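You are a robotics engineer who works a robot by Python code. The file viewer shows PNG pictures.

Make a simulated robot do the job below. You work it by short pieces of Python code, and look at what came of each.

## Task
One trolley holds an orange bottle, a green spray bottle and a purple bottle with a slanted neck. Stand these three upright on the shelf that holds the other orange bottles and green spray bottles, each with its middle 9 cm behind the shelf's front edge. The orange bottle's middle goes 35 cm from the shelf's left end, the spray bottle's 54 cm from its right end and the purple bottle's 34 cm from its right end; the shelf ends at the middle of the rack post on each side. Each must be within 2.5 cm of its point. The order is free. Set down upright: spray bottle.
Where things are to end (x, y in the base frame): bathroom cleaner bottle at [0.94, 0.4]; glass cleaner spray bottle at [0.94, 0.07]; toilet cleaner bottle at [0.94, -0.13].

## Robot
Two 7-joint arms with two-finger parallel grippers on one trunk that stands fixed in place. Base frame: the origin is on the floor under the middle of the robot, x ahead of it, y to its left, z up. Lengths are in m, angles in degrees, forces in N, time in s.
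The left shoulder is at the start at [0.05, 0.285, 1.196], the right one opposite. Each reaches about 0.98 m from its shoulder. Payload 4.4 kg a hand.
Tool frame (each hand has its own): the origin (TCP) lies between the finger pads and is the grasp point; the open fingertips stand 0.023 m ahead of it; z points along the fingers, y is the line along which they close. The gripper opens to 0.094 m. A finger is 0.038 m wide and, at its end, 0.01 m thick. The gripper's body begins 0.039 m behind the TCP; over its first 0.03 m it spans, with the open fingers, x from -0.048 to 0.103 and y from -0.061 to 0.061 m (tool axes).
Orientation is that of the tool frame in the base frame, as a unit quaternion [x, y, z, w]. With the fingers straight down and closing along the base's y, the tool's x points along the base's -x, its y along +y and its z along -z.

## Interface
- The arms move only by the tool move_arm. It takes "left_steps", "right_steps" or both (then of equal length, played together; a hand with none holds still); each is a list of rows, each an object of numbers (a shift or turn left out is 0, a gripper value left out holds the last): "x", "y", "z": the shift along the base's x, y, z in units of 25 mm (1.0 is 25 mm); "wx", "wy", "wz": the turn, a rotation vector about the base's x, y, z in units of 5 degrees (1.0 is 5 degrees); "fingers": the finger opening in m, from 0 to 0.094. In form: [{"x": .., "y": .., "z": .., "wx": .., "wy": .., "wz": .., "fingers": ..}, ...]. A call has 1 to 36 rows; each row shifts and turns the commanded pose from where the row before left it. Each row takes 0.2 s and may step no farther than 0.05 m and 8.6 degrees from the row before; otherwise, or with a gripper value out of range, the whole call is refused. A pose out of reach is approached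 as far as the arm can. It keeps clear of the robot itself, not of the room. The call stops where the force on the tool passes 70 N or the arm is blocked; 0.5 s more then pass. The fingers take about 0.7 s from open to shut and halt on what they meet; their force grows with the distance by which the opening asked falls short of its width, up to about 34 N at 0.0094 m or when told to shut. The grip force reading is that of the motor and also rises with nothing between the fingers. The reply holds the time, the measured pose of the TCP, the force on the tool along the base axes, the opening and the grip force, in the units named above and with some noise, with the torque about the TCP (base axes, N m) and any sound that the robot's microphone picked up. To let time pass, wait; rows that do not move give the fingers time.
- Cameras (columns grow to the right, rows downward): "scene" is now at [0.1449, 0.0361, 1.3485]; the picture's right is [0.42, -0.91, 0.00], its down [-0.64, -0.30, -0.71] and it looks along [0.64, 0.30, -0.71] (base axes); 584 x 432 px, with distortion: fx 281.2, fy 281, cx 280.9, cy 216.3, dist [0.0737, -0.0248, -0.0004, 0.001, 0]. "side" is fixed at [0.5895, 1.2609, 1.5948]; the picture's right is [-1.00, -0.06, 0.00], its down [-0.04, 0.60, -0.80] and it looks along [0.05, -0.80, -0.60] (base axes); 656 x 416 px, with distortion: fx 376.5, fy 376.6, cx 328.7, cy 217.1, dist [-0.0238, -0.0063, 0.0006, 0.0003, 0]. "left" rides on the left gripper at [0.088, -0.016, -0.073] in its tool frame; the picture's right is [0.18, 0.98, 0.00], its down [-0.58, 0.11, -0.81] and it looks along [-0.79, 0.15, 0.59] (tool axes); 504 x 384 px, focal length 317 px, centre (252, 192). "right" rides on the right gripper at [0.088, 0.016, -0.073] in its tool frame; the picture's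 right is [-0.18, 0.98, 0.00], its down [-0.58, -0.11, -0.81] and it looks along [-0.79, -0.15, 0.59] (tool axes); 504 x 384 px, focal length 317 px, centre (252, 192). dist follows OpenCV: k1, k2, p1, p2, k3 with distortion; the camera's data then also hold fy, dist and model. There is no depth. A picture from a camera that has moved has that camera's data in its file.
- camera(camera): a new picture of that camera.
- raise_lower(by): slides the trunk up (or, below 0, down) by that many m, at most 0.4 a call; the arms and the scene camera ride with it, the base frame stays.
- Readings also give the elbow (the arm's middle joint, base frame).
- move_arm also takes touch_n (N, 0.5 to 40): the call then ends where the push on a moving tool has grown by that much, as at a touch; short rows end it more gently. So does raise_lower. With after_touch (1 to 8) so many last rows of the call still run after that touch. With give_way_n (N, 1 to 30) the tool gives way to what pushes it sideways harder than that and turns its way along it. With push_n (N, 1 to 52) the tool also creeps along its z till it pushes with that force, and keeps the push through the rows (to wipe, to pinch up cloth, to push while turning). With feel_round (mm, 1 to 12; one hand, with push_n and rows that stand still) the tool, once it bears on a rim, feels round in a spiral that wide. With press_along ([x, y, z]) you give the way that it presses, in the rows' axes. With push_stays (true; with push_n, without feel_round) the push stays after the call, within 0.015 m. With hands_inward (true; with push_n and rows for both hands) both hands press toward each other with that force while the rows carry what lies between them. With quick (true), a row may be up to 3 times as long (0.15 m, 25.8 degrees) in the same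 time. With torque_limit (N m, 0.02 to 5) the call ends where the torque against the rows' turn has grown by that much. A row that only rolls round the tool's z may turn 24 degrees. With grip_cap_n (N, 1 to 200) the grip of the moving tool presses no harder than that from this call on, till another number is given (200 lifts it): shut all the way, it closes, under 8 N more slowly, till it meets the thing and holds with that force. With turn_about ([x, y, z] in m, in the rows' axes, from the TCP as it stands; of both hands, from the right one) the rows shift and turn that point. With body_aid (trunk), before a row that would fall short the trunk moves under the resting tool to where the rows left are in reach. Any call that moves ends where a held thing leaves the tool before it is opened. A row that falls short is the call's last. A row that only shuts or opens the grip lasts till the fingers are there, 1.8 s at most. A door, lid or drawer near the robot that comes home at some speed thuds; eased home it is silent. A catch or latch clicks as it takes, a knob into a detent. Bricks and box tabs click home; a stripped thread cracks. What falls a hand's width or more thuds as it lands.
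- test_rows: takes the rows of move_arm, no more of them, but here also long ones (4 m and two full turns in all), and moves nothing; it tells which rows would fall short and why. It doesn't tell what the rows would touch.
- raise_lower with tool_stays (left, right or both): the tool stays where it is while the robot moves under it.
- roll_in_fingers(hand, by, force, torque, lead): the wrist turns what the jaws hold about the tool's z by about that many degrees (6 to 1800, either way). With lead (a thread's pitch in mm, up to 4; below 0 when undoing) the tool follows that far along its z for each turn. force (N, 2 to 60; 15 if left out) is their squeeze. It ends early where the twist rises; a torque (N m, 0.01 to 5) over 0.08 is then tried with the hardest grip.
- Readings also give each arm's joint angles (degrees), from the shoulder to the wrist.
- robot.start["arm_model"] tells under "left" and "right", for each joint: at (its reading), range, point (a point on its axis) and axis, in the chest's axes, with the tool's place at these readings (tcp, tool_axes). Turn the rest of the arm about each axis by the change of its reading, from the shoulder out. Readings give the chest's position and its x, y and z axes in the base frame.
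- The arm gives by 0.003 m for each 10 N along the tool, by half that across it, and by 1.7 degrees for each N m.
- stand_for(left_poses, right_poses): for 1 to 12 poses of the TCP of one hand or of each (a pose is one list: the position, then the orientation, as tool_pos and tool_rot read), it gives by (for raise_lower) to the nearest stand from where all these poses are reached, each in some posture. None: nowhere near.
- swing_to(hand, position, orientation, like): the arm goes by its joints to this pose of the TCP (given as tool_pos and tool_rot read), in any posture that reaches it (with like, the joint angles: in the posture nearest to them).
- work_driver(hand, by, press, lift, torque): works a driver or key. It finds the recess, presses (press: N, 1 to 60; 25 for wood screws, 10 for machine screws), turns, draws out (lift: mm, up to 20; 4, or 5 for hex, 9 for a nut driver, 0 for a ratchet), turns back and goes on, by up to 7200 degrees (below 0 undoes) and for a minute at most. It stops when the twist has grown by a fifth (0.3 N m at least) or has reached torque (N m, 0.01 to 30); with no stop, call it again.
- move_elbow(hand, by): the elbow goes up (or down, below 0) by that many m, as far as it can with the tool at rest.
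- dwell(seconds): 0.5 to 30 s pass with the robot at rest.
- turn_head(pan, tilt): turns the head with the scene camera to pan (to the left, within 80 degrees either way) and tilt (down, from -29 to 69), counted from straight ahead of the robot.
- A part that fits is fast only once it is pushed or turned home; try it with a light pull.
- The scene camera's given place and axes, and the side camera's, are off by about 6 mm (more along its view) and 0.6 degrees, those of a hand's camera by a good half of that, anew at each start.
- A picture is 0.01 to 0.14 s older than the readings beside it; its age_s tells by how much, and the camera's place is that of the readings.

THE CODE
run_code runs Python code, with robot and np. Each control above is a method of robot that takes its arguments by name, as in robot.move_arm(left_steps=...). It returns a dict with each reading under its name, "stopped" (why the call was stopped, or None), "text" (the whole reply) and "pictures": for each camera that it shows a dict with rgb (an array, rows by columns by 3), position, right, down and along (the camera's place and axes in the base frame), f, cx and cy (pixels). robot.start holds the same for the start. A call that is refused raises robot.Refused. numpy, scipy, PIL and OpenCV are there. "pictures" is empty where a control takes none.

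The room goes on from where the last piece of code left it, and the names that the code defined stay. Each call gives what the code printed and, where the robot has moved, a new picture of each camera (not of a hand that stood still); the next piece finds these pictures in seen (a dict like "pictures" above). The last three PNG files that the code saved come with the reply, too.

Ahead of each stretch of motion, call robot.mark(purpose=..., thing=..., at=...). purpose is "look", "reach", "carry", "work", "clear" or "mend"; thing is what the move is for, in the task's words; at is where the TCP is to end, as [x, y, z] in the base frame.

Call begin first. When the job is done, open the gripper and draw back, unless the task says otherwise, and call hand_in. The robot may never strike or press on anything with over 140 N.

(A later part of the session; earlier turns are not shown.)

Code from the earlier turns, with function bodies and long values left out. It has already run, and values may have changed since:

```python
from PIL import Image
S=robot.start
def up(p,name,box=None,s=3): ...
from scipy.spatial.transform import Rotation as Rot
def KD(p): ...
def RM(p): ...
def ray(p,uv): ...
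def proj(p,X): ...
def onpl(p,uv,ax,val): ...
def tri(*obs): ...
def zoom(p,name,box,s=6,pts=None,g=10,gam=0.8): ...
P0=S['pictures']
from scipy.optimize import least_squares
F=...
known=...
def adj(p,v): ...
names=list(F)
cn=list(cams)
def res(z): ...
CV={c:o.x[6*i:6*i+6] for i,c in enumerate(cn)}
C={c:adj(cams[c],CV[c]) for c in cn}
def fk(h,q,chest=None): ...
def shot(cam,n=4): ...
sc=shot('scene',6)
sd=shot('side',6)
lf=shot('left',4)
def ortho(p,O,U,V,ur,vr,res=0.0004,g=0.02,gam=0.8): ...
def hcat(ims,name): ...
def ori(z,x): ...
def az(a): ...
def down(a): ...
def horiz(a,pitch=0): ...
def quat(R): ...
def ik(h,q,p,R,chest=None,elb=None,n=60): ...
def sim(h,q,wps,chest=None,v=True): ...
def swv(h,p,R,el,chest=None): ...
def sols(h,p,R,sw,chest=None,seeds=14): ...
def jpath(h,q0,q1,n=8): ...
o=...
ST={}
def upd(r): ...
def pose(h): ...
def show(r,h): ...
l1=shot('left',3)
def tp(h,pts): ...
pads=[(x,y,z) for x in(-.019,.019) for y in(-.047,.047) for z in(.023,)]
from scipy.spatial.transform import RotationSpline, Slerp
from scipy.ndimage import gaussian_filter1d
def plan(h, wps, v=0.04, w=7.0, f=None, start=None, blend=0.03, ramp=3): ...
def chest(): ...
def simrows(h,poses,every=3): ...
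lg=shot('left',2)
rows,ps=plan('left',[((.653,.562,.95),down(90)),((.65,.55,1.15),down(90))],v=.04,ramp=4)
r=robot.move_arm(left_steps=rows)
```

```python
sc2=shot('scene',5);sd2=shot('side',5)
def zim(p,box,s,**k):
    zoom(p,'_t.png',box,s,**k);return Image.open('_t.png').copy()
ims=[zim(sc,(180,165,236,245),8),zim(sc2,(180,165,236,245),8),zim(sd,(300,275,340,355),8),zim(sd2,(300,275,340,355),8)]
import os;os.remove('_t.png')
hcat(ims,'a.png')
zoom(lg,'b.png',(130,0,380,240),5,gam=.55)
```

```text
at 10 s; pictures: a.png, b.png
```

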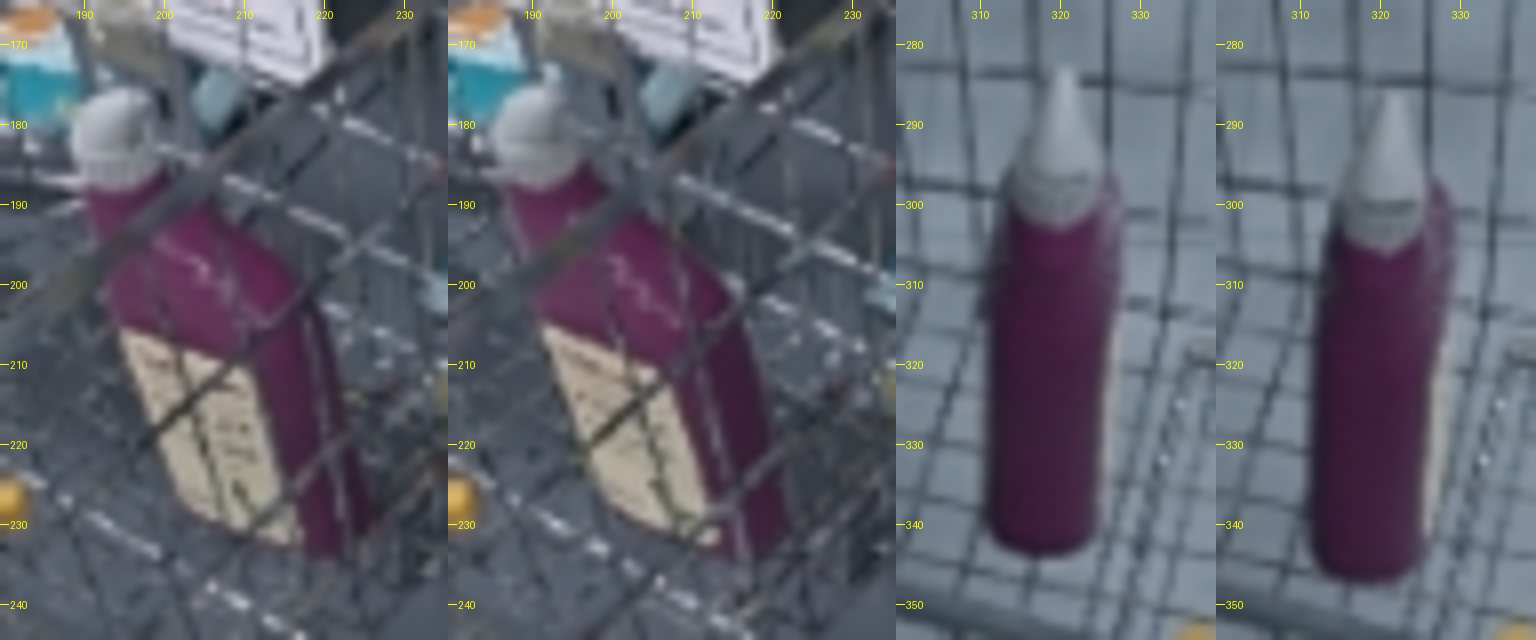

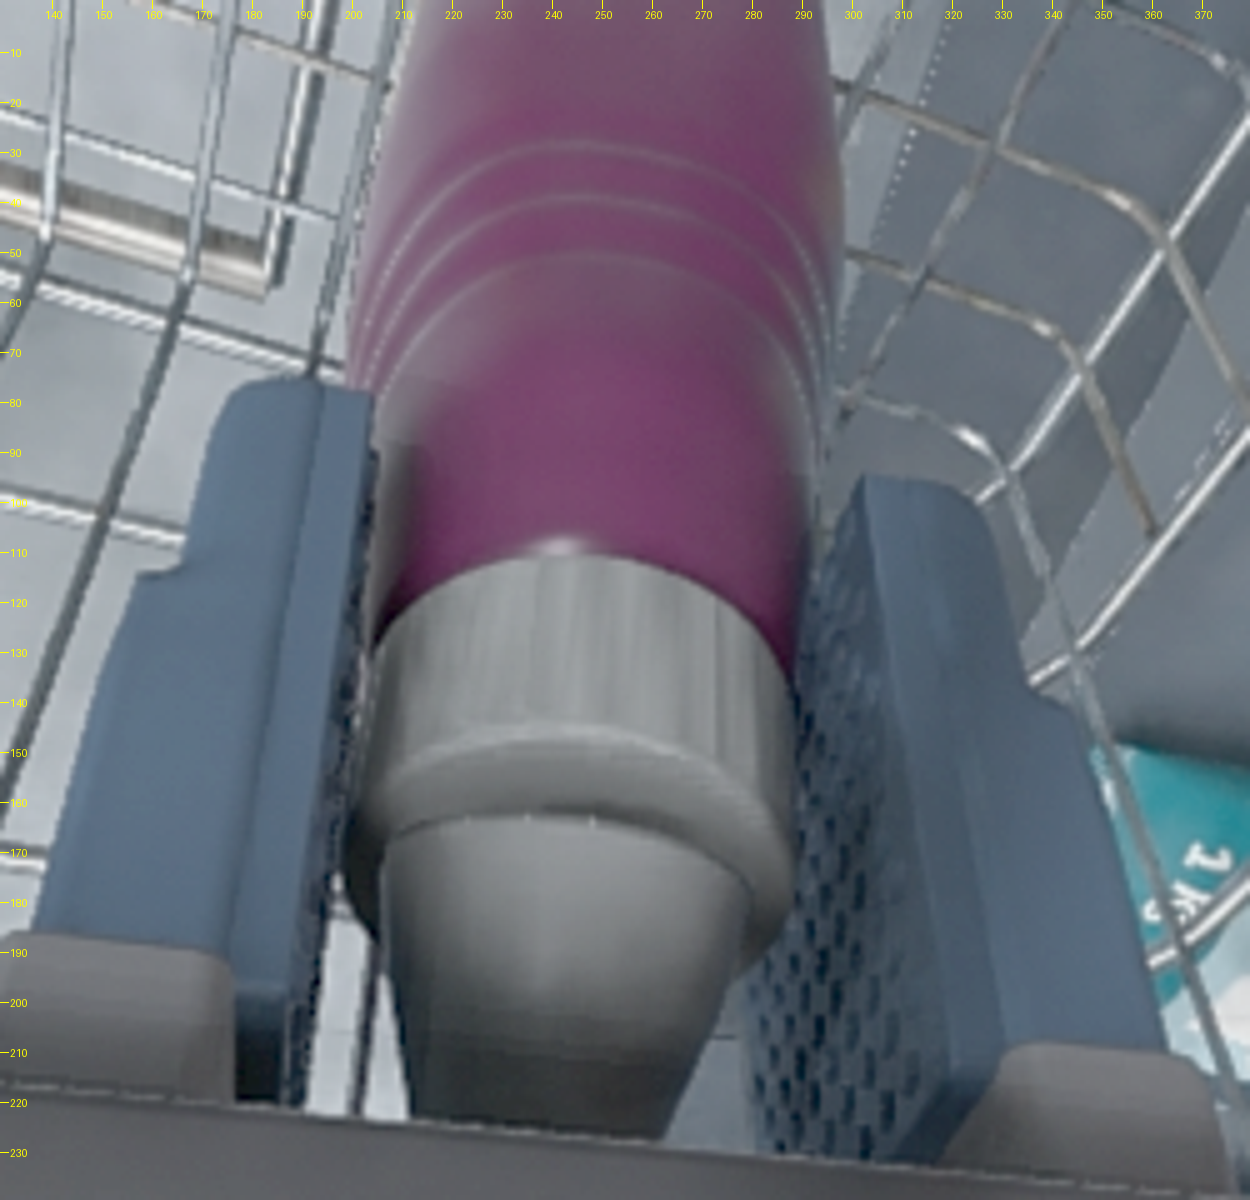

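```python
l2=shot('left',4)
ims=[zim(l1,(90,50,140,150),7,gam=.5),zim(l1,(330,95,400,180),7,gam=.5),zim(l2,(215,75,290,230),5,gam=.5)]
hcat(ims,'a.png')
ims=[zim(lf,(35,170,175,280),5,gam=.55),zim(lf,(340,195,470,300),5,gam=.55)];hcat(ims,'b.png');os.remove('_t.png')
print(tri((sc2,(191.2,205)),(lf,(275.5,13.5))))
for uv in [(191.2,205),(207.7,210.3)]:print(onpl(sc2,uv,2,.721))
print('tip',tri((sc2,(193.5,176.5)),(sd2,(321.3,286))),tri((sc,(196,176.5)),(sd,(320.5,283))))
print('collar',tri((sc2,(191,184.5)),(sd2,(320.3,301.5))),tri((sc,(194,184.5)),(sd,(319.7,298.5))))
for z in (.595,.6,.7):print([onpl(sd2,uv,2,z).round(3) for uv in [(300,307),(340,314),(380,321),(428,327)]])
print([onpl(sd2,uv,1,.47).round(3) for uv in [(300,283),(340,286),(400,292),(440,295)]])
```

```text
(array([0.625 , 0.5705, 0.7303]), [0.0041, 0.0041])
[0.62775573 0.57915281 0.721     ]
[0.62940053 0.51725635 0.721     ]
tip (array([0.6483, 0.5566, 0.8274]), [0.0003, 0.0003]) (array([0.6505, 0.5481, 0.8293]), [0.0004, 0.0004])
collar (array([0.6502, 0.5779, 0.7887]), [0.0001, 0.0001]) (array([0.6527, 0.5684, 0.79  ]), [0.0004, 0.0004])
[array([0.732, 0.441, 0.595]), array([0.597, 0.463, 0.595]), array([0.468, 0.486, 0.595]), array([0.317, 0.502, 0.595])]
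[array([0.731, 0.445, 0.6  ]), array([0.597, 0.467, 0.6  ]), array([0.468, 0.489, 0.6  ]), array([0.318, 0.506, 0.6  ])]
[array([0.716, 0.527, 0.7  ]), array([0.596, 0.547, 0.7  ]), array([0.48 , 0.567, 0.7  ]), array([0.345, 0.582, 0.7  ])]
[array([0.72 , 0.47 , 0.743]), array([0.599, 0.47 , 0.736]), array([0.416, 0.47 , 0.718]), array([0.293, 0.47 , 0.71 ])]
at 10 s; pictures: a.png, b.png
```

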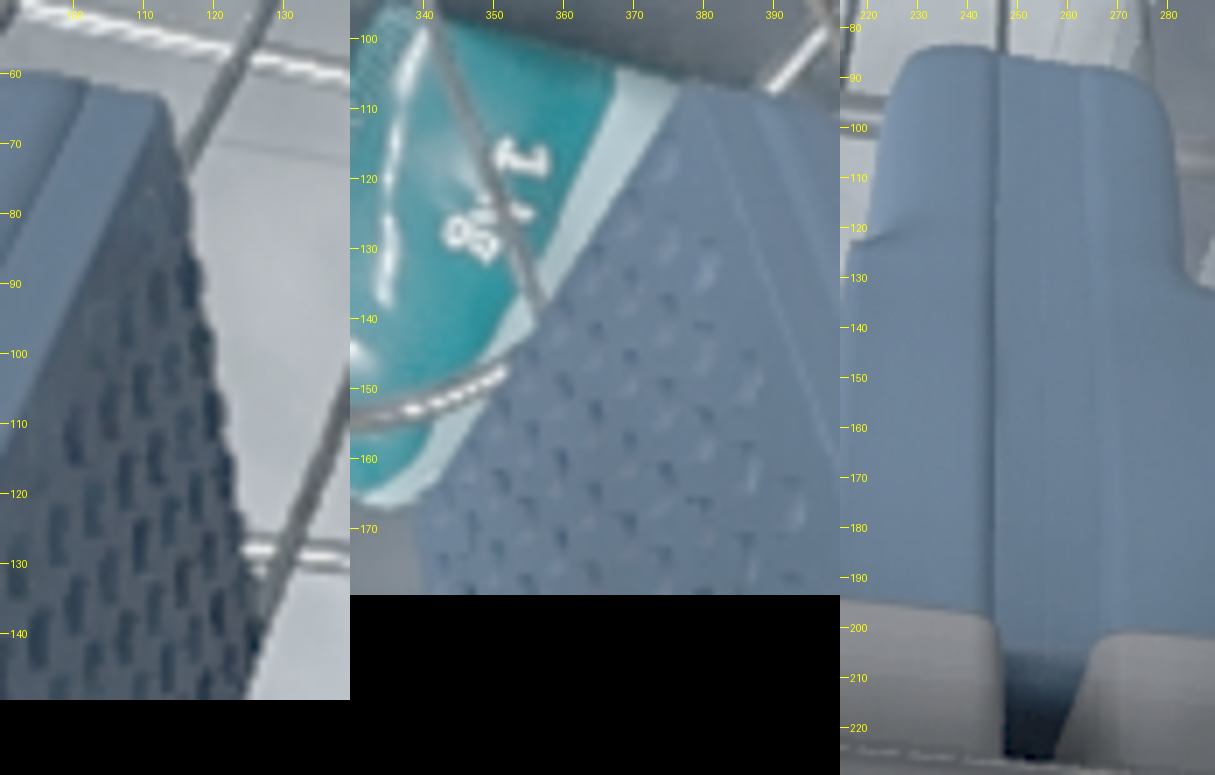

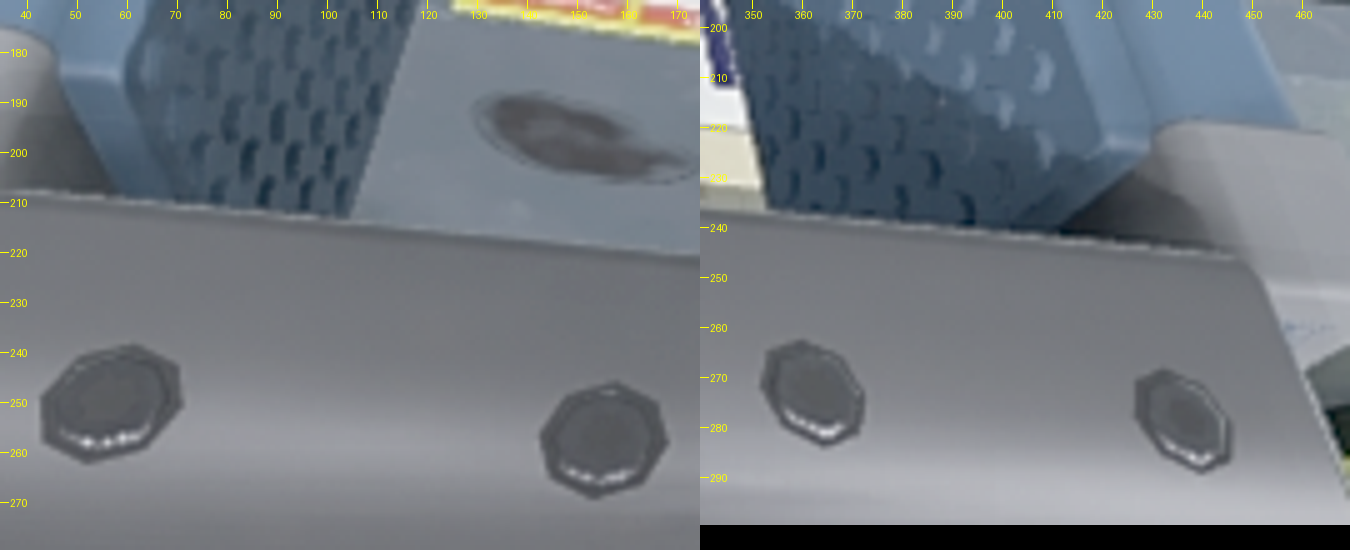

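```python
X=dict(zip(names,o.x[24:].reshape(-1,3))) if hasattr(o,'x') else None
FX={n:tri(*[(C[c],uv) for c,uv in F[n].items()])[0] for n in F}
zoom(l2,'a.png',(280,10,504,250),5.5,pts=proj(l2,[FX[n] for n in('tagTL','tagBR','tagBL','rRs','rRf','b1','b2','stain')]))
```

```text
at 10 s; pictures: a.png
```

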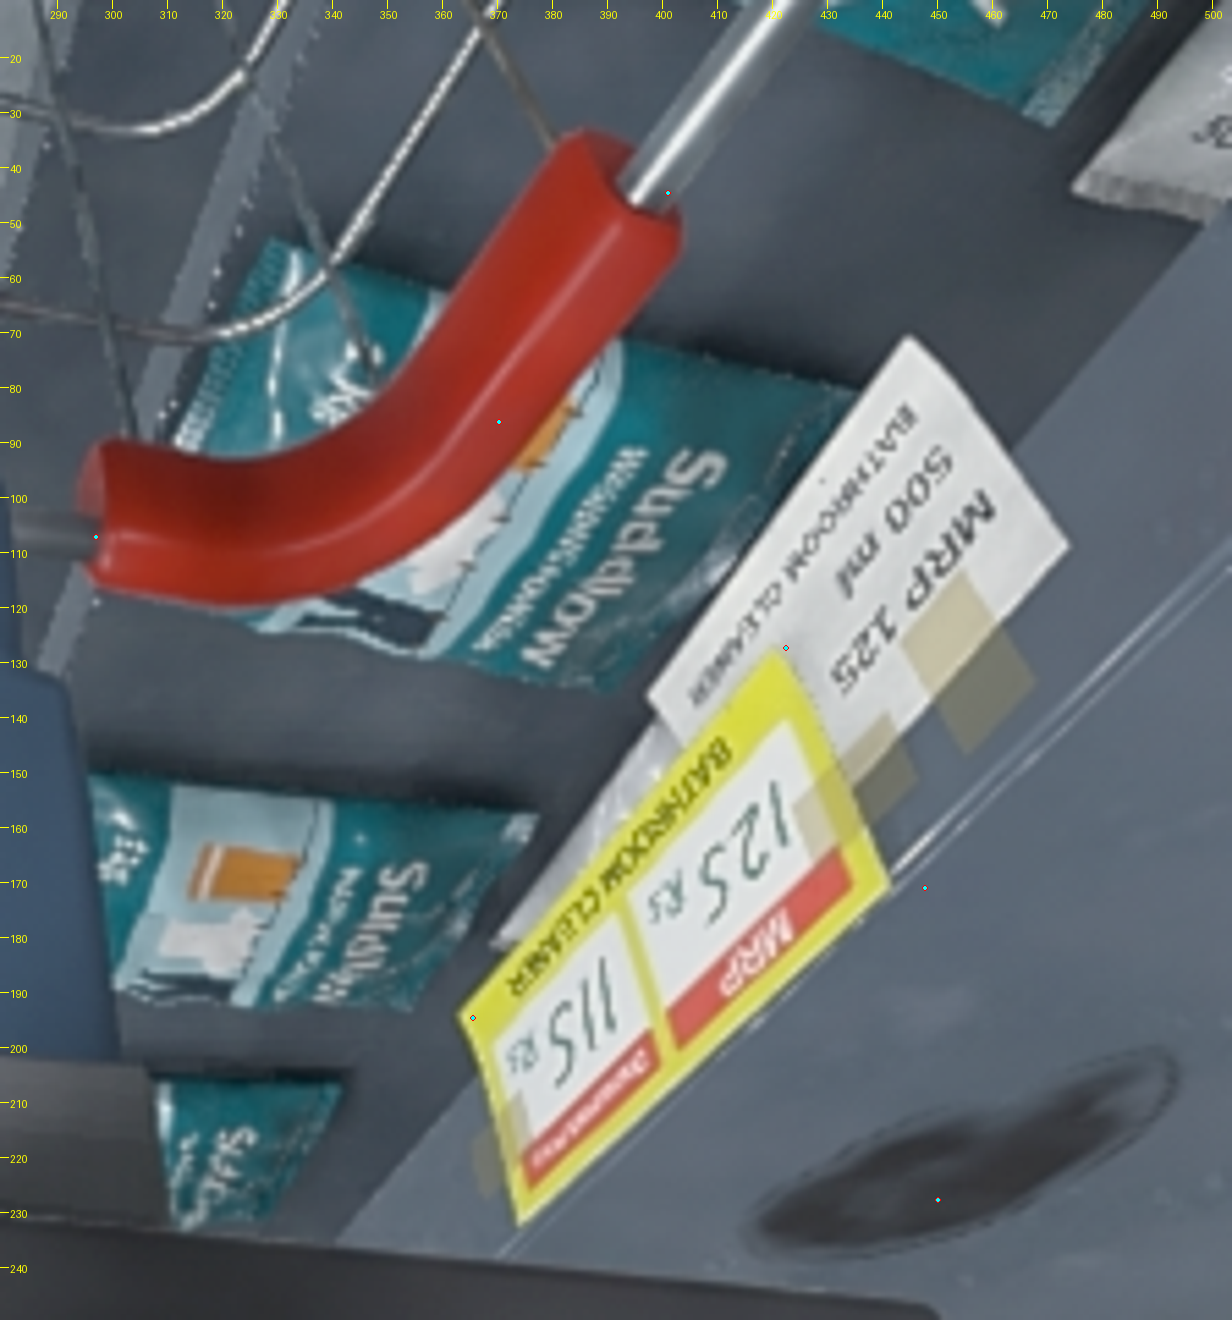

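```python
raw_l2=robot.camera(camera='left')['pictures']['left']
cams2={'sc':P0['scene'],'sd':P0['side'],'lf':P0['left'],'rt':P0['right'],'l2':raw_l2}
idx={'sc':0,'sd':1,'lf':2,'rt':3,'l2':2}
F['tagTL']['l2']=(441.3,170.5);F['tagBL']['l2']=(420.7,127);F['tagBR']['l2']=(362.5,194);F['b2']['l2']=(325,168.5);F['rRs']['l2']=(297,107);F['rRf']['l2']=(396.5,46)
F['tagTR']={'sc':(290.5,123),'l2':(374,232.5)}
names=list(F)
p0=np.array(S['left_tool_pos']);R0=Rot.from_quat(S['left_tool_rot']).as_matrix()
nomL=dict(P0['left']);nomL['position']=np.array([.088,-.016,-.073])
for k in('right','down','along'):nomL[k]=R0.T@P0['left'][k]
def res2(z):
    Cc={c:adj(cams2[c],z[6*idx[c]:6*idx[c]+6]) for c in cams2}
    xa,za,zr,xb,zb,y1,y2,hw=z[24:32];X=z[32:].reshape(-1,3);r=[]
    for n,x in zip(names,X):
        for c,uv in F[n].items(): r+=list((proj(Cc[c],x)[0]-uv)/(0.7 if c!='l2' else 1.2))
    for c,uv,x in known: r+=list((proj(Cc[c],x)[0]-uv)/1.5)
    T=adj(nomL,z[12:18])
    for x,uv in [((xa,-hw,za),(112.7,63)),((xa,hw,za),(377,106.5)),((-xa,-hw,za),(127,139.5)),((-xa,hw,za),(338.3,167.5)),((xa,-hw,zr),(59.5,184)),((xa,hw,zr),(420,222)),
                 ((xb,-y1,zb),(56.5,250)),((xb,y1,zb),(436,278.5)),((xb,-y2,zb),(154.7,257)),((xb,y2,zb),(361.7,272.8)),((xa,0,za),(255,86.5)),((xa,0,zr),(256,205))]:
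        r+=list((proj(T,x)[0]-uv)/1.0)
    r+=[(xa-.0185)/.0007,(za-.0225)/.001,(hw-.047)/.0005,(xb-.027)/.004]
    for i,c in enumerate(cn):
        k=1 if c in('sc','sd') else .6
        r+=list(z[6*i:6*i+3]/(k*np.array([.004,.004,.007])))+list(z[6*i+3:6*i+6]/(k*np.radians(.45)))
    return np.array(r)
Cc={c:adj(cams2[c],CV[cn[idx[c]]]) for c in cams2}
X0=np.array([tri(*[(Cc[c],uv) for c,uv in F[n].items()])[0] for n in names])
ob=least_squares(res2,np.r_[np.concatenate([CV[c] for c in cn]),.0185,.0225,-.022,.027,-.045,.04,.022,.047,X0.ravel()],loss='soft_l1',x_scale=.001)
for i,c in enumerate(cn): CV[c]=ob.x[6*i:6*i+6];print(c,(CV[c][:3]*1000).round(1),np.degrees(CV[c][3:]).round(2))
print(ob.x[24:32].round(4));rr=res2(ob.x);print(np.abs(rr).max(),rr[-52:-28].round(1))
for n,x in zip(names,ob.x[32:].reshape(-1,3)):
    if n in('tagTL','tagTR','stain','ptip','sicon','tub','rRs'):print(n,x.round(4))
TL=adj(nomL,CV['lf'])
sc2=shot('scene',4);sd2=shot('side',4)
for uv in [(191.2,205),(207.7,210.3)]:print(onpl(sc2,uv,2,.721))
print('tip',tri((sc2,(193.5,176.5)),(sd2,(321.3,286))),'collar',tri((sc2,(191,184.5)),(sd2,(320.3,301.5))))
for a,ph,xy in [(-25,5,(.929,-.125)),(-20,5,(.929,-.126)),(-20,8,(.924,-.122)),(-15,8,(.922,-.122))]:
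    print(a,ph,xy,robot.stand_for(left_poses=[[*xy,1.06]+quat(horiz(a,ph))])['text'])
```

```text
sc [0.3 4.1 6.7] [ 0.45  0.17 -0.24]
sd [1.9 2.  4.9] [ 0.06 -0.27 -0.37]
lf [1.6 3.3 1.9] [-0.1  -0.22  0.05]
rt [-0.7 -1.8  0.9] [-0.36  0.03  0.12]
[ 0.0179  0.0224 -0.0283  0.0256 -0.0483  0.0391  0.0215  0.0474]
65.8099943006384 [ 1.4  0.2  0.4 -0.2  0.3  0.7  0.6  0.  -0.2  0.  -0.1  0.1 -0.1 -0.4
 -0.2  0.1  0.2  0.2  0.2  0.1 -0.8 -0.4 -0.6 -0.2]
tagTL [0.8484 0.4585 0.9507]
stain [0.9223 0.3672 0.9497]
rRs [0.721  0.443  0.8715]
ptip [0.6497 0.5456 0.8272]
sicon [0.4077 0.5775 0.6315]
tub [0.4101 0.6778 0.6307]
tagTR [0.8483 0.3346 0.9476]
[0.62532585 0.57937986 0.721     ]
[0.62703581 0.51748591 0.721     ]
tip (array([0.6463, 0.5568, 0.8273]), [0.0002, 0.0002]) collar (array([0.648 , 0.5781, 0.7886]), [0.0001, 0.0001])
-25 5 (0.929, -0.125) by: None
-20 5 (0.929, -0.126) by: None
-20 8 (0.924, -0.122) by: None
-15 8 (0.922, -0.122) by: None
at 10 s; pictures: scene, side
```

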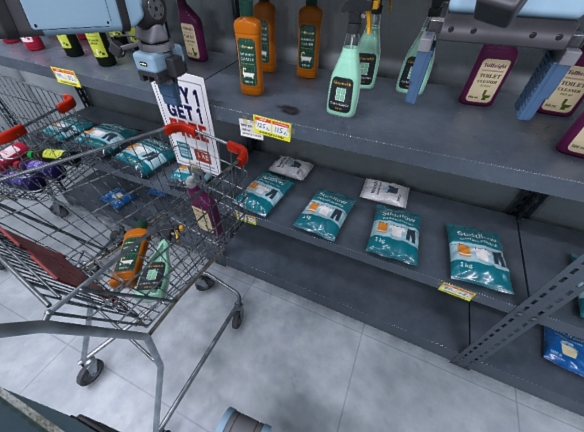

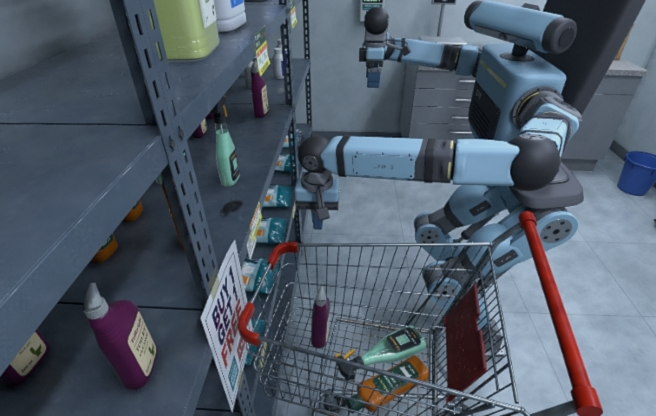

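```python
del F['b2']['l2'];F['b3']['l2']=(325,168.5)
ob=least_squares(res2,ob.x,loss='soft_l1',x_scale=.001)
for i,c in enumerate(cn): CV[c]=ob.x[6*i:6*i+6];print(c,(CV[c][:3]*1000).round(1),np.degrees(CV[c][3:]).round(2))
print(ob.x[24:32].round(4));rr=res2(ob.x);print(np.abs(rr).max(),rr[-52:-28].round(1))
for n,x in zip(names,ob.x[32:].reshape(-1,3)):
    if n in('tagTL','tagTR','stain','ptip','sicon','tub','rRs'):print(n,x.round(4))
TL=adj(nomL,CV['lf'])
for a in (-25,0):
  for d in (.975,.965,.955,.945,.935,.92):
    p=np.array([.05,.285,1.06])+az(a)*d
    print(a,d,p.round(3),robot.stand_for(left_poses=[p.tolist()+quat(horiz(a,5))])['text'])
```

```text
sc [0.  4.5 6.8] [ 0.4   0.12 -0.21]
sd [4.5 0.6 3.3] [ 0.16 -0.07 -0.43]
lf [1.6 3.  1.9] [ 0.   -0.23  0.02]
rt [-0.5 -2.2  1.3] [-0.2   0.04  0.15]
[ 0.018   0.0225 -0.0282  0.0257 -0.0481  0.0392  0.0215  0.0474]
2.3895672315812333 [ 1.1  0.2  0.5 -0.3  0.3  0.8  0.6  0.  -0.2  0.2 -0.2  0.  -0.1 -0.2
 -0.2 -0.1  0.2  0.2  0.2  0.1 -0.9 -0.4 -0.6 -0.2]
tagTL [0.8484 0.4584 0.9512]
stain [0.9241 0.3671 0.9494]
rRs [0.7218 0.443  0.8715]
ptip [0.6509 0.546  0.8266]
sicon [0.4089 0.578  0.6303]
tub [0.4111 0.6784 0.6295]
tagTR [0.8484 0.3343 0.9481]
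-25 0.975 [ 0.934 -0.127  1.06 ] by: None
-25 0.965 [ 0.925 -0.123  1.06 ] by: None
-25 0.955 [ 0.916 -0.119  1.06 ] by: None
-25 0.945 [ 0.906 -0.114  1.06 ] by: None
-25 0.935 [ 0.897 -0.11   1.06 ] by: -0.1
-25 0.92 [ 0.884 -0.104  1.06 ] by: -0.1
0 0.975 [1.025 0.285 1.06 ] by: None
0 0.965 [1.015 0.285 1.06 ] by: None
0 0.955 [1.005 0.285 1.06 ] by: None
0 0.945 [0.995 0.285 1.06 ] by: None
0 0.935 [0.985 0.285 1.06 ] by: -0.1
0 0.92 [0.97  0.285 1.06 ] by: -0.1
at 10 s; pictures: scene, side
```

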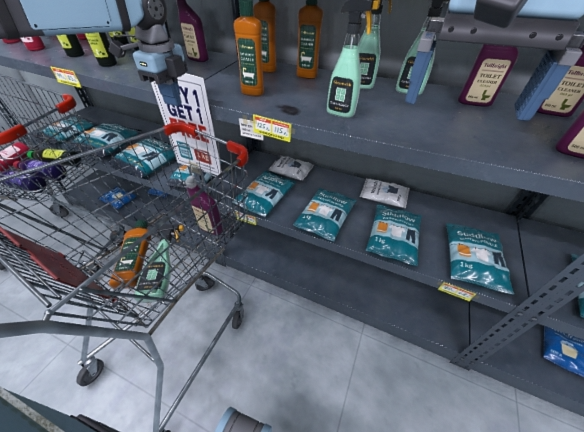

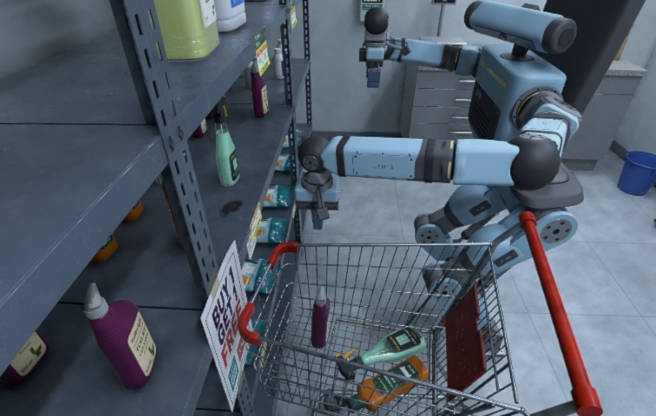

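```python
def longrows(h,wps,start=None):
    p0,R0=start if start is not None else pose(h);rows=[]
    for p,R in wps:
        d=(np.array(p)-p0)/.025;a=np.degrees(Rot.from_matrix(R@R0.T).as_rotvec())/5
        rows.append(dict(zip(('x','y','z','wx','wy','wz'),[round(float(x),4) for x in np.r_[d,a]])));p0,R0=np.array(p),R
    return rows
sh=np.array([.05,.287,1.17])
for d in (.945,.96,.97,.975,.98):
    rows=longrows('left',[((.7,.45,1.12),horiz(15,30)),((.8,.3,1.17),horiz(0,5)),(sh+az(0)*d,horiz(3,5))])
    print(d,robot.test_rows(left_steps=rows)['text'])
```

```text
0.945 every row is in reach
0.96 every row is in reach
0.97 every row is in reach
0.975 every row is in reach
0.98 every row is in reach
at 10 s; pictures: scene, side
```

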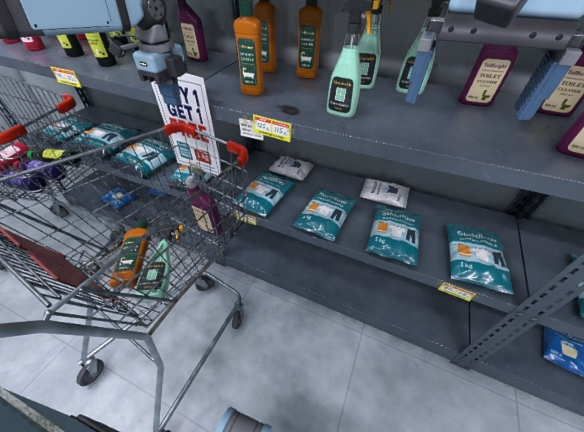

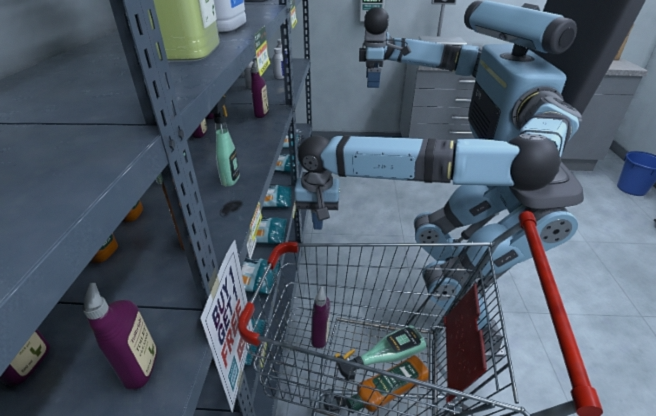

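```python
pr,Rr=pose('right')
for d in (.965,.975,.985,.995,1.01):
    rows=longrows('left',[((.7,.45,1.12),horiz(15,30)),((.75,.2,1.17),horiz(-10,5)),(sh+az(-25)*d,horiz(-20,5))])
    rr_=longrows('right',[((.48,-.2,1.22),Rr),((.45,-.33,1.2),Rr),((.45,-.33,1.2),Rr)])
    print(d,robot.test_rows(left_steps=rows,right_steps=rr_)['text'])
# trolley model (segments)
TRO={'rimR':((.188,.46,.915),(.76,.441,.869)),'rimB':((.19,.46,.912),(.27,.92,.912)),'rimL':((.27,.915,.915),(.775,.75,.871)),'rimF':((.785,.48,.871),(.82,.70,.871)),
 'handle':((.11,.43,.995),(.195,.95,.995)),'strut':((.11,.43,.995),(.19,.445,.9)),'flap':((.245,.56,.861),(.286,.80,.857)),'flap2':((.293,.55,.705),(.333,.79,.705)),
 'wallR1':((.23,.475,.8),(.75,.453,.8)),'wallR2':((.26,.487,.7),(.74,.463,.7)),'wallL1':((.3,.88,.8),(.77,.735,.8)),'wallL2':((.33,.85,.7),(.77,.72,.7)),
 'shelf':((.85,-.5,.95),(.85,1,.95)),'upper':((.85,-.5,1.325),(.85,1,1.325))}
def segd(a,b,c,d):
    A=np.linspace(a,b,30);B=np.linspace(c,d,50);return np.sqrt(((A[:,None]-B[None])**2).sum(2).min())
def clear(h,q,ch=None):
    t,R,pts,_=fk(h,q,ch);out={}
    for ln,(a,b,r) in {'upper':(pts[1],pts[3],.062),'fore':(pts[3],pts[5],.052),'hand':(pts[5],t-.06*R[:,2],.06)}.items():
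        k=min(TRO,key=lambda k:segd(a,b,*TRO[k]));out[ln]=(k,round(float(segd(a,b,*TRO[k])-r),3))
    return out
def simrows(h,poses,every=3,q=None,ch=None):
    q=np.array(ST[h+'_joint angles'] if q is None else q);ch=chest() if ch is None else ch
    for i,(p,R) in enumerate(poses):
        q,e,el=ik(h,q,p,R,ch)
        if i%every==0 or i==len(poses)-1:print(i,p.round(3),q.round(0),'%.3f'%e,el.round(2),clear(h,q,ch))
    return q
rows,ps=plan('left',[((.62,.58,.96),horiz(15,50)),((.585,.555,.82),horiz(3,15)),((.58,.548,.72),horiz(0,8)),((.635,.548,.705),horiz(0,8))])
simrows('left',ps,2);print(robot.test_rows(left_steps=rows)['text'])
```

```text
0.965 every row is in reach
0.975 every row is in reach
0.985 every row is in reach
0.995 left hand would fall short: row 3 (row 3: joint 2 at its end (1 is at the shoulder); short by 0.014 m and 0.0 degrees; no clear posture reaches the last pose from here; with body_aid the robot looks for a place from which the rows are in reach)
1.01 left hand would fall short: row 3 (row 3: joint 2 at its end (1 is at the shoulder); short by 0.03 m and 1.0 degrees; no clear posture reaches the last pose from here; with body_aid the robot looks for a place from which the rows are in reach)
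0 [0.651 0.56  1.062] [ 111.   61. -117.   79.  101.  -83.  -77.] 0.000 [0.26 0.64 1.27] {'upper': ('handle', 0.162), 'fore': ('upper', 0.172), 'hand': ('upper', 0.164)}
2 [0.647 0.563 1.048] [ 111.   62. -118.   83.   95.  -79.  -83.] 0.000 [0.25 0.65 1.26] {'upper': ('handle', 0.161), 'fore': ('upper', 0.193), 'hand': ('upper', 0.185)}
4 [0.642 0.566 1.031] [ 111.   65. -119.   88.   87.  -74.  -91.] 0.000 [0.24 0.66 1.25] {'upper': ('handle', 0.159), 'fore': ('upper', 0.221), 'hand': ('rimR', 0.177)}
6 [0.636 0.569 1.014] [ 110.   67. -121.   92.   79.  -68.  -98.] 0.000 [0.22 0.67 1.25] {'upper': ('handle', 0.156), 'fore': ('handle', 0.21), 'hand': ('rimR', 0.16)}
8 [0.631 0.573 0.997] [ 109.   70. -122.   96.   71.  -61. -105.] 0.000 [0.2  0.67 1.24] {'upper': ('handle', 0.154), 'fore': ('handle', 0.197), 'hand': ('rimR', 0.144)}
10 [0.626 0.576 0.98 ] [ 108.   73. -124.   99.   63.  -54. -112.] 0.000 [0.19 0.68 1.23] {'upper': ('handle', 0.151), 'fore': ('handle', 0.183), 'hand': ('rimR', 0.129)}
12 [0.621 0.578 0.961] [ 107.   75. -125.  101.   54.  -45. -117.] 0.000 [0.17 0.69 1.22] {'upper': ('handle', 0.148), 'fore': ('handle', 0.165), 'hand': ('rimR', 0.113)}
14 [0.61  0.573 0.92 ] [  99.   77. -125.  103.   29.  -34. -101.] 0.000 [0.16 0.69 1.2 ] {'upper': ('handle', 0.142), 'fore': ('rimR', 0.113), 'hand': ('rimR', 0.077)}
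16 [0.597 0.564 0.869] [  79.   77. -114.  103.  -13.  -31.  -69.] 0.000 [0.16 0.69 1.17] {'upper': ('handle', 0.109), 'fore': ('rimR', 0.055), 'hand': ('rimR', 0.046)}
18 [0.586 0.555 0.813] [  63.   74. -107.   97.  -48.  -39.  -41.] 0.000 [0.17 0.68 1.13] {'upper': ('handle', 0.071), 'fore': ('wallR1', 0.047), 'hand': ('wallR1', 0.034)}
20 [0.586 0.55  0.743] [  55.   66. -108.   86.  -63.  -48.  -27.] 0.000 [0.2  0.66 1.08] {'upper': ('handle', 0.039), 'fore': ('rimB', 0.033), 'hand': ('wallR1', 0.026)}
22 [0.623 0.548 0.709] [  53.   59. -108.   75.  -67.  -49.  -20.] 0.000 [0.23 0.63 1.05] {'upper': ('handle', 0.042), 'fore': ('wallR2', 0.026), 'hand': ('wallR2', 0.018)}
23 [0.635 0.548 0.705] [  53.   57. -108.   73.  -67.  -48.  -19.] 0.000 [0.24 0.63 1.04] {'upper': ('handle', 0.044), 'fore': ('wallR2', 0.025), 'hand': ('wallR2', 0.017)}
every row is in reach
at 10 s; pictures: scene, side
```

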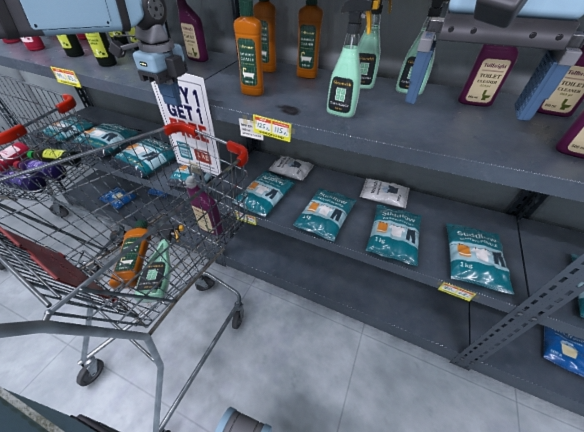

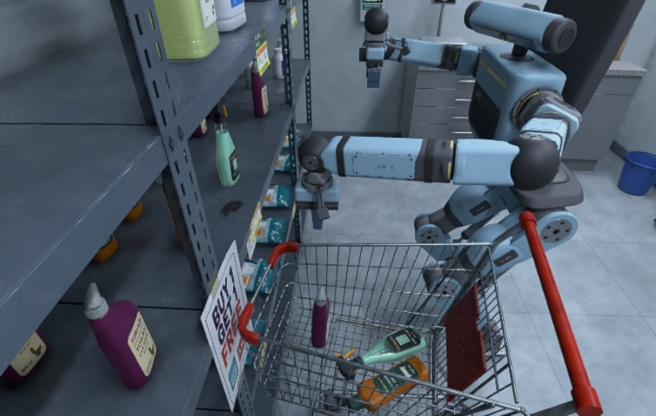

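```python
sc2=shot('scene',4);sd2=shot('side',4)
for uv in [(191.2,205),(207.7,210.3)]:print(onpl(sc2,uv,2,.721))
print('tip',tri((sc2,(193.5,176.5)),(sd2,(321.3,286))),'collar',tri((sc2,(191,184.5)),(sd2,(320.3,301.5))))
qn=np.array(ST['left_joint angles'])
pA=np.array([.60,.555,.93]);RA=horiz(2,25)
for j3 in (-125,-135,-142):
    q=np.array([105,70,j3,100,0,-20,-70.])
    for it in range(30):
        q,e,el=ik('left',q,pA,RA,chest());
        t,R,pts,axs=fk('left',q,chest());J=np.vstack([np.cross(axs,t-pts).T,axs.T]);nv=np.linalg.svd(J)[2][-1];q=q+np.clip(nv*(j3-q[2])/nv[2],-5,5)
    q,e,el=ik('left',q,pA,RA,chest());print('j3',j3,q.round(),el.round(2))
    rows,ps=plan('left',[((.59,.549,.76),horiz(0,12)),((.595,.549,.725),horiz(0,12)),((.637,.549,.708),horiz(0,12))],start=(pA,RA))
    simrows('left',ps,2,q=q)
jpath('left',qn,q,6)
```

```text
[0.62597444 0.57919365 0.721     ]
[0.62769492 0.51731827 0.721     ]
tip (array([0.6475, 0.5573, 0.8267]), [0.0002, 0.0002]) collar (array([0.6493, 0.5787, 0.788 ]), [0.0, 0.0])
j3 -125 [  95.   81. -125.  107.   -9.  -27.  -76.] [0.14 0.7  1.19]
0 [0.599 0.555 0.918] [  93.   80. -124.  106.  -15.  -28.  -70.] 0.000 [0.14 0.7  1.19] {'upper': ('handle', 0.132), 'fore': ('rimR', 0.081), 'hand': ('rimR', 0.059)}
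2 [0.596 0.552 0.858] [  79.   76. -120.  101.  -38.  -33.  -48.] 0.000 [0.16 0.69 1.16] {'upper': ('handle', 0.108), 'fore': ('rimR', 0.048), 'hand': ('rimR', 0.04)}
4 [0.592 0.55  0.787] [  69.   69. -119.   93.  -55.  -43.  -32.] 0.000 [0.2  0.67 1.13] {'upper': ('handle', 0.079), 'fore': ('wallR1', 0.035), 'hand': ('wallR1', 0.026)}
6 [0.61  0.549 0.726] [  62.   61. -119.   81.  -60.  -48.  -23.] 0.000 [0.24 0.64 1.09] {'upper': ('handle', 0.067), 'fore': ('wallR1', 0.039), 'hand': ('wallR2', 0.026)}
8 [0.637 0.549 0.708] [  61.   57. -119.   74.  -61.  -47.  -19.] 0.000 [0.26 0.63 1.07] {'upper': ('handle', 0.07), 'fore': ('wallR2', 0.032), 'hand': ('wallR2', 0.02)}
j3 -135 [ 104.   79. -135.  107.  -11.  -27.  -71.] [0.14 0.7  1.2 ]
0 [0.599 0.555 0.918] [ 101.   79. -134.  106.  -17.  -28.  -66.] 0.000 [0.15 0.69 1.2 ] {'upper': ('handle', 0.142), 'fore': ('rimR', 0.081), 'hand': ('rimR', 0.059)}
2 [0.596 0.552 0.858] [  86.   75. -128.  101.  -39.  -34.  -45.] 0.000 [0.17 0.69 1.18] {'upper': ('handle', 0.12), 'fore': ('rimR', 0.048), 'hand': ('rimR', 0.04)}
4 [0.592 0.55  0.787] [  75.   68. -127.   93.  -54.  -45.  -29.] 0.000 [0.21 0.67 1.14] {'upper': ('handle', 0.095), 'fore': ('wallR1', 0.035), 'hand': ('wallR1', 0.026)}
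6 [0.61  0.549 0.726] [  67.   59. -127.   81.  -58.  -50.  -21.] 0.000 [0.25 0.64 1.1 ] {'upper': ('handle', 0.084), 'fore': ('wallR1', 0.039), 'hand': ('wallR2', 0.026)}
8 [0.637 0.549 0.708] [  66.   55. -126.   74.  -58.  -49.  -17.] 0.000 [0.28 0.62 1.08] {'upper': ('handle', 0.083), 'fore': ('wallR2', 0.032), 'hand': ('wallR2', 0.02)}
j3 -142 [ 110.   78. -142.  107.  -13.  -28.  -68.] [0.15 0.69 1.21]
0 [0.599 0.555 0.918] [ 106.   78. -140.  106.  -19.  -29.  -63.] 0.000 [0.15 0.69 1.21] {'upper': ('handle', 0.145), 'fore': ('rimR', 0.081), 'hand': ('rimR', 0.059)}
2 [0.596 0.552 0.858] [  91.   74. -134.  101.  -40.  -35.  -43.] 0.000 [0.18 0.68 1.18] {'upper': ('handle', 0.129), 'fore': ('rimR', 0.048), 'hand': ('rimR', 0.04)}
4 [0.592 0.55  0.787] [  78.   67. -132.   93.  -53.  -47.  -28.] 0.000 [0.22 0.67 1.15] {'upper': ('handle', 0.106), 'fore': ('wallR1', 0.035), 'hand': ('wallR1', 0.026)}
6 [0.61  0.549 0.726] [  70.   58. -132.   81.  -57.  -52.  -19.] 0.000 [0.27 0.63 1.1 ] {'upper': ('handle', 0.093), 'fore': ('wallR1', 0.038), 'hand': ('wallR2', 0.026)}
8 [0.637 0.549 0.708] [  68.   54. -131.   74.  -57.  -51.  -16.] 0.000 [0.29 0.62 1.09] {'upper': ('handle', 0.091), 'fore': ('wallR2', 0.032), 'hand': ('wallR2', 0.02)}
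   [0.65 0.56 1.07] z [-0. -0. -1.] elb [0.26 0.64 1.27] wr [0.65 0.56 1.23]
   [0.65 0.61 1.03] z [ 0.16  0.26 -0.95] elb [0.24 0.66 1.26] wr [0.63 0.57 1.19]
   [0.66 0.64 1.01] z [ 0.35  0.44 -0.82] elb [0.23 0.67 1.25] wr [0.6  0.57 1.14]
   [0.66 0.65 1.  ] z [ 0.55  0.5  -0.67] elb [0.21 0.67 1.24] wr [0.57 0.57 1.1 ]
   [0.65 0.64 0.98] z [ 0.73  0.43 -0.53] elb [0.19 0.68 1.23] wr [0.53 0.57 1.07]
   [0.63 0.6  0.96] z [ 0.86  0.26 -0.45] elb [0.17 0.69 1.22] wr [0.49 0.56 1.03]
   [0.6  0.56 0.93] z [ 0.91  0.03 -0.42] elb [0.15 0.7  1.21] wr [0.45 0.55 1.  ]
at 10 s; pictures: none, as the robot has not moved
```

```python
qA=np.array([104,79,-135,107,-11,-27,-71.]);qA,e,el=ik('left',qA,pA,RA,chest())
wps=[]
for s in (.33,.66):
    t,R,_,_=fk('left',qn*(1-s)+qA*s,chest());wps.append((t-[0,.03,0],R))
wps+=[(pA,RA),((.592,.549,.77),horiz(0,12))]
rows,ps=plan('left',wps,v=.04,w=7.5,f=.094)
for i,x in enumerate(rows): x['fingers']=round(min(.094,.094*(i+1)/8),4)
simrows('left',ps,2);print(len(rows),robot.test_rows(left_steps=rows)['text'])
```

```text
0 [0.652 0.563 1.061] [ 111.   61. -117.   79.  100.  -83.  -76.] 0.000 [0.26 0.64 1.27] {'upper': ('handle', 0.163), 'fore': ('upper', 0.173), 'hand': ('upper', 0.165)}
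2 [0.654 0.578 1.04 ] [ 111.   62. -120.   84.   88.  -76.  -75.] 0.000 [0.25 0.65 1.26] {'upper': ('handle', 0.161), 'fore': ('upper', 0.201), 'hand': ('rimR', 0.191)}
4 [0.655 0.596 1.016] [ 111.   64. -124.   89.   72.  -69.  -72.] 0.000 [0.24 0.66 1.26] {'upper': ('handle', 0.159), 'fore': ('handle', 0.224), 'hand': ('rimR', 0.169)}
6 [0.655 0.603 0.998] [ 110.   66. -127.   93.   56.  -62.  -71.] 0.000 [0.23 0.66 1.25] {'upper': ('handle', 0.156), 'fore': ('rimR', 0.202), 'hand': ('rimR', 0.15)}
8 [0.652 0.602 0.984] [ 109.   69. -129.   98.   41.  -56.  -71.] 0.000 [0.21 0.67 1.24] {'upper': ('handle', 0.153), 'fore': ('rimR', 0.169), 'hand': ('rimR', 0.133)}
10 [0.646 0.597 0.971] [ 107.   72. -131.  101.   25.  -49.  -70.] 0.000 [0.19 0.68 1.23] {'upper': ('handle', 0.15), 'fore': ('rimR', 0.139), 'hand': ('rimR', 0.116)}
12 [0.628 0.581 0.955] [ 106.   75. -132.  104.   11.  -41.  -72.] 0.000 [0.17 0.69 1.22] {'upper': ('handle', 0.146), 'fore': ('rimR', 0.115), 'hand': ('rimR', 0.094)}
14 [0.609 0.564 0.937] [ 103.   78. -132.  106.   -3.  -32.  -73.] 0.000 [0.15 0.69 1.2 ] {'upper': ('handle', 0.143), 'fore': ('rimR', 0.096), 'hand': ('rimR', 0.074)}
16 [0.598 0.554 0.888] [  91.   77. -128.  104.  -29.  -31.  -56.] 0.000 [0.16 0.69 1.18] {'upper': ('handle', 0.128), 'fore': ('rimR', 0.06), 'hand': ('rimR', 0.046)}
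18 [0.594 0.55  0.81 ] [  75.   71. -124.   95.  -51.  -41.  -34.] 0.000 [0.2  0.68 1.15] {'upper': ('handle', 0.096), 'fore': ('wallR1', 0.046), 'hand': ('wallR1', 0.032)}
20 [0.592 0.549 0.77 ] [  70.   66. -124.   90.  -58.  -48.  -27.] 0.000 [0.22 0.66 1.12] {'upper': ('handle', 0.082), 'fore': ('wallR1', 0.031), 'hand': ('wallR1', 0.023)}
21 every row is in reach
at 10 s; pictures: scene, side
```

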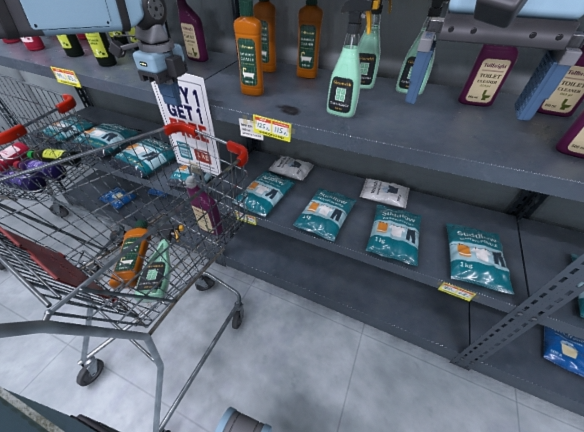

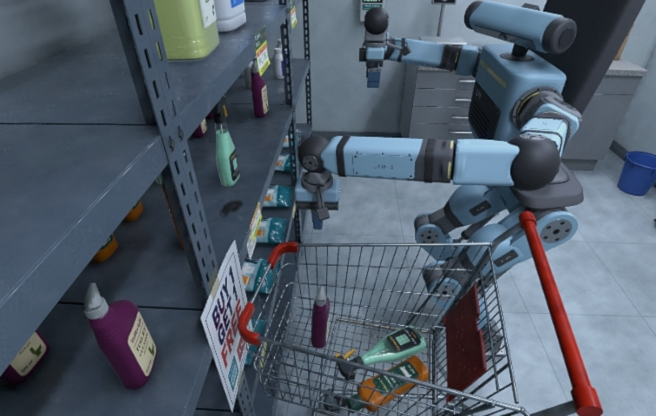

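```python
wps[-1]=((.592,.553,.78),horiz(0,12))
rows,ps=plan('left',wps,v=.04,w=7.5)
for i,x in enumerate(rows): x['fingers']=round(min(.094,.094*(i+1)/8),4)
robot.mark(purpose='mend',thing='purple bottle with a slanted neck',at=[.637,.549,.708])
r=robot.move_arm(left_steps=rows);show(r,'left')
print(clear('left',ST['left_joint angles'],chest()))
```

```text
t 14.4 stop None | left [0.5894 0.5526 0.7806] x [0.205 0.002 0.979] z [ 0.979 -0.009 -0.205] F [-0.2, 0.3, 0.2] M [0.01, -0.02, 0.0] w 0.094 0.0 q [67.1, 69.3, -118.4, 91.8, -59.0, -44.9, -28.3] elb [0.2013, 0.6737, 1.1187] chest 1.1928
   > left joints allow a turn about the tool's z of: [150.0, -210.0]
{'upper': ('handle', 0.072), 'fore': ('wallR1', 0.037), 'hand': ('wallR1', 0.029)}
at 14 s; pictures: scene, left, side
```

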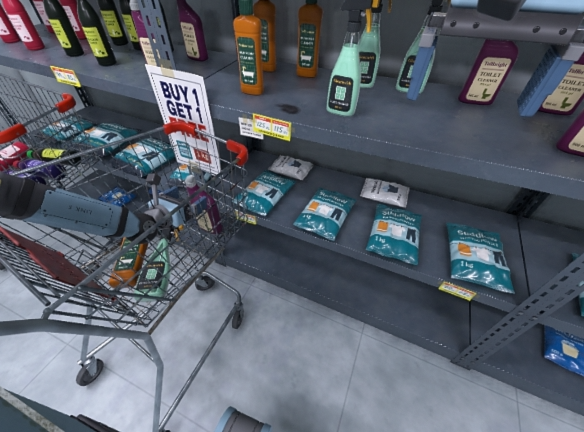

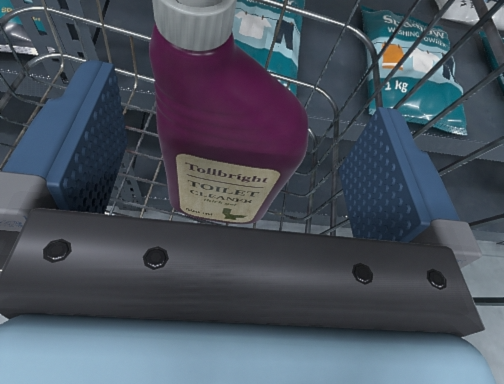

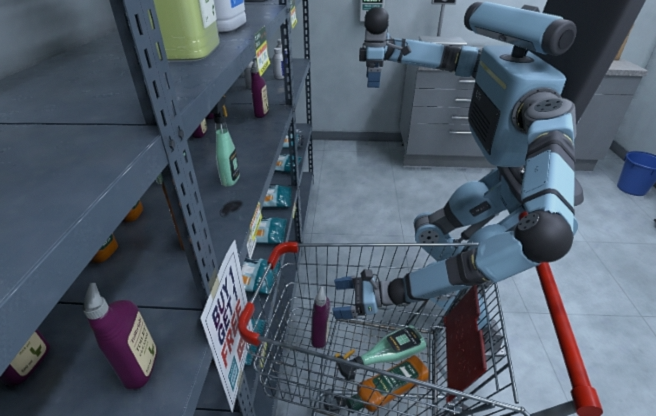

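```python
l3=shot('left',4)
zoom(l3,'a.png',(130,0,330,235),5.5,gam=.6)
hcat([ortho(l3,(.649,.549,.597),(0,-1,0),(0,0,1),(-.07,.07),(-.02,.25),gam=.6),ortho(l3,(.627,.549,.597),(0,-1,0),(0,0,1),(-.07,.07),(-.02,.25),gam=.6),ortho(l3,(0,0,.721),(0,-1,0),(1,0,0),(-.62,-.48),(.58,.72),gam=.6)],'b.png')
```

```text
at 14 s; pictures: a.png, b.png
```

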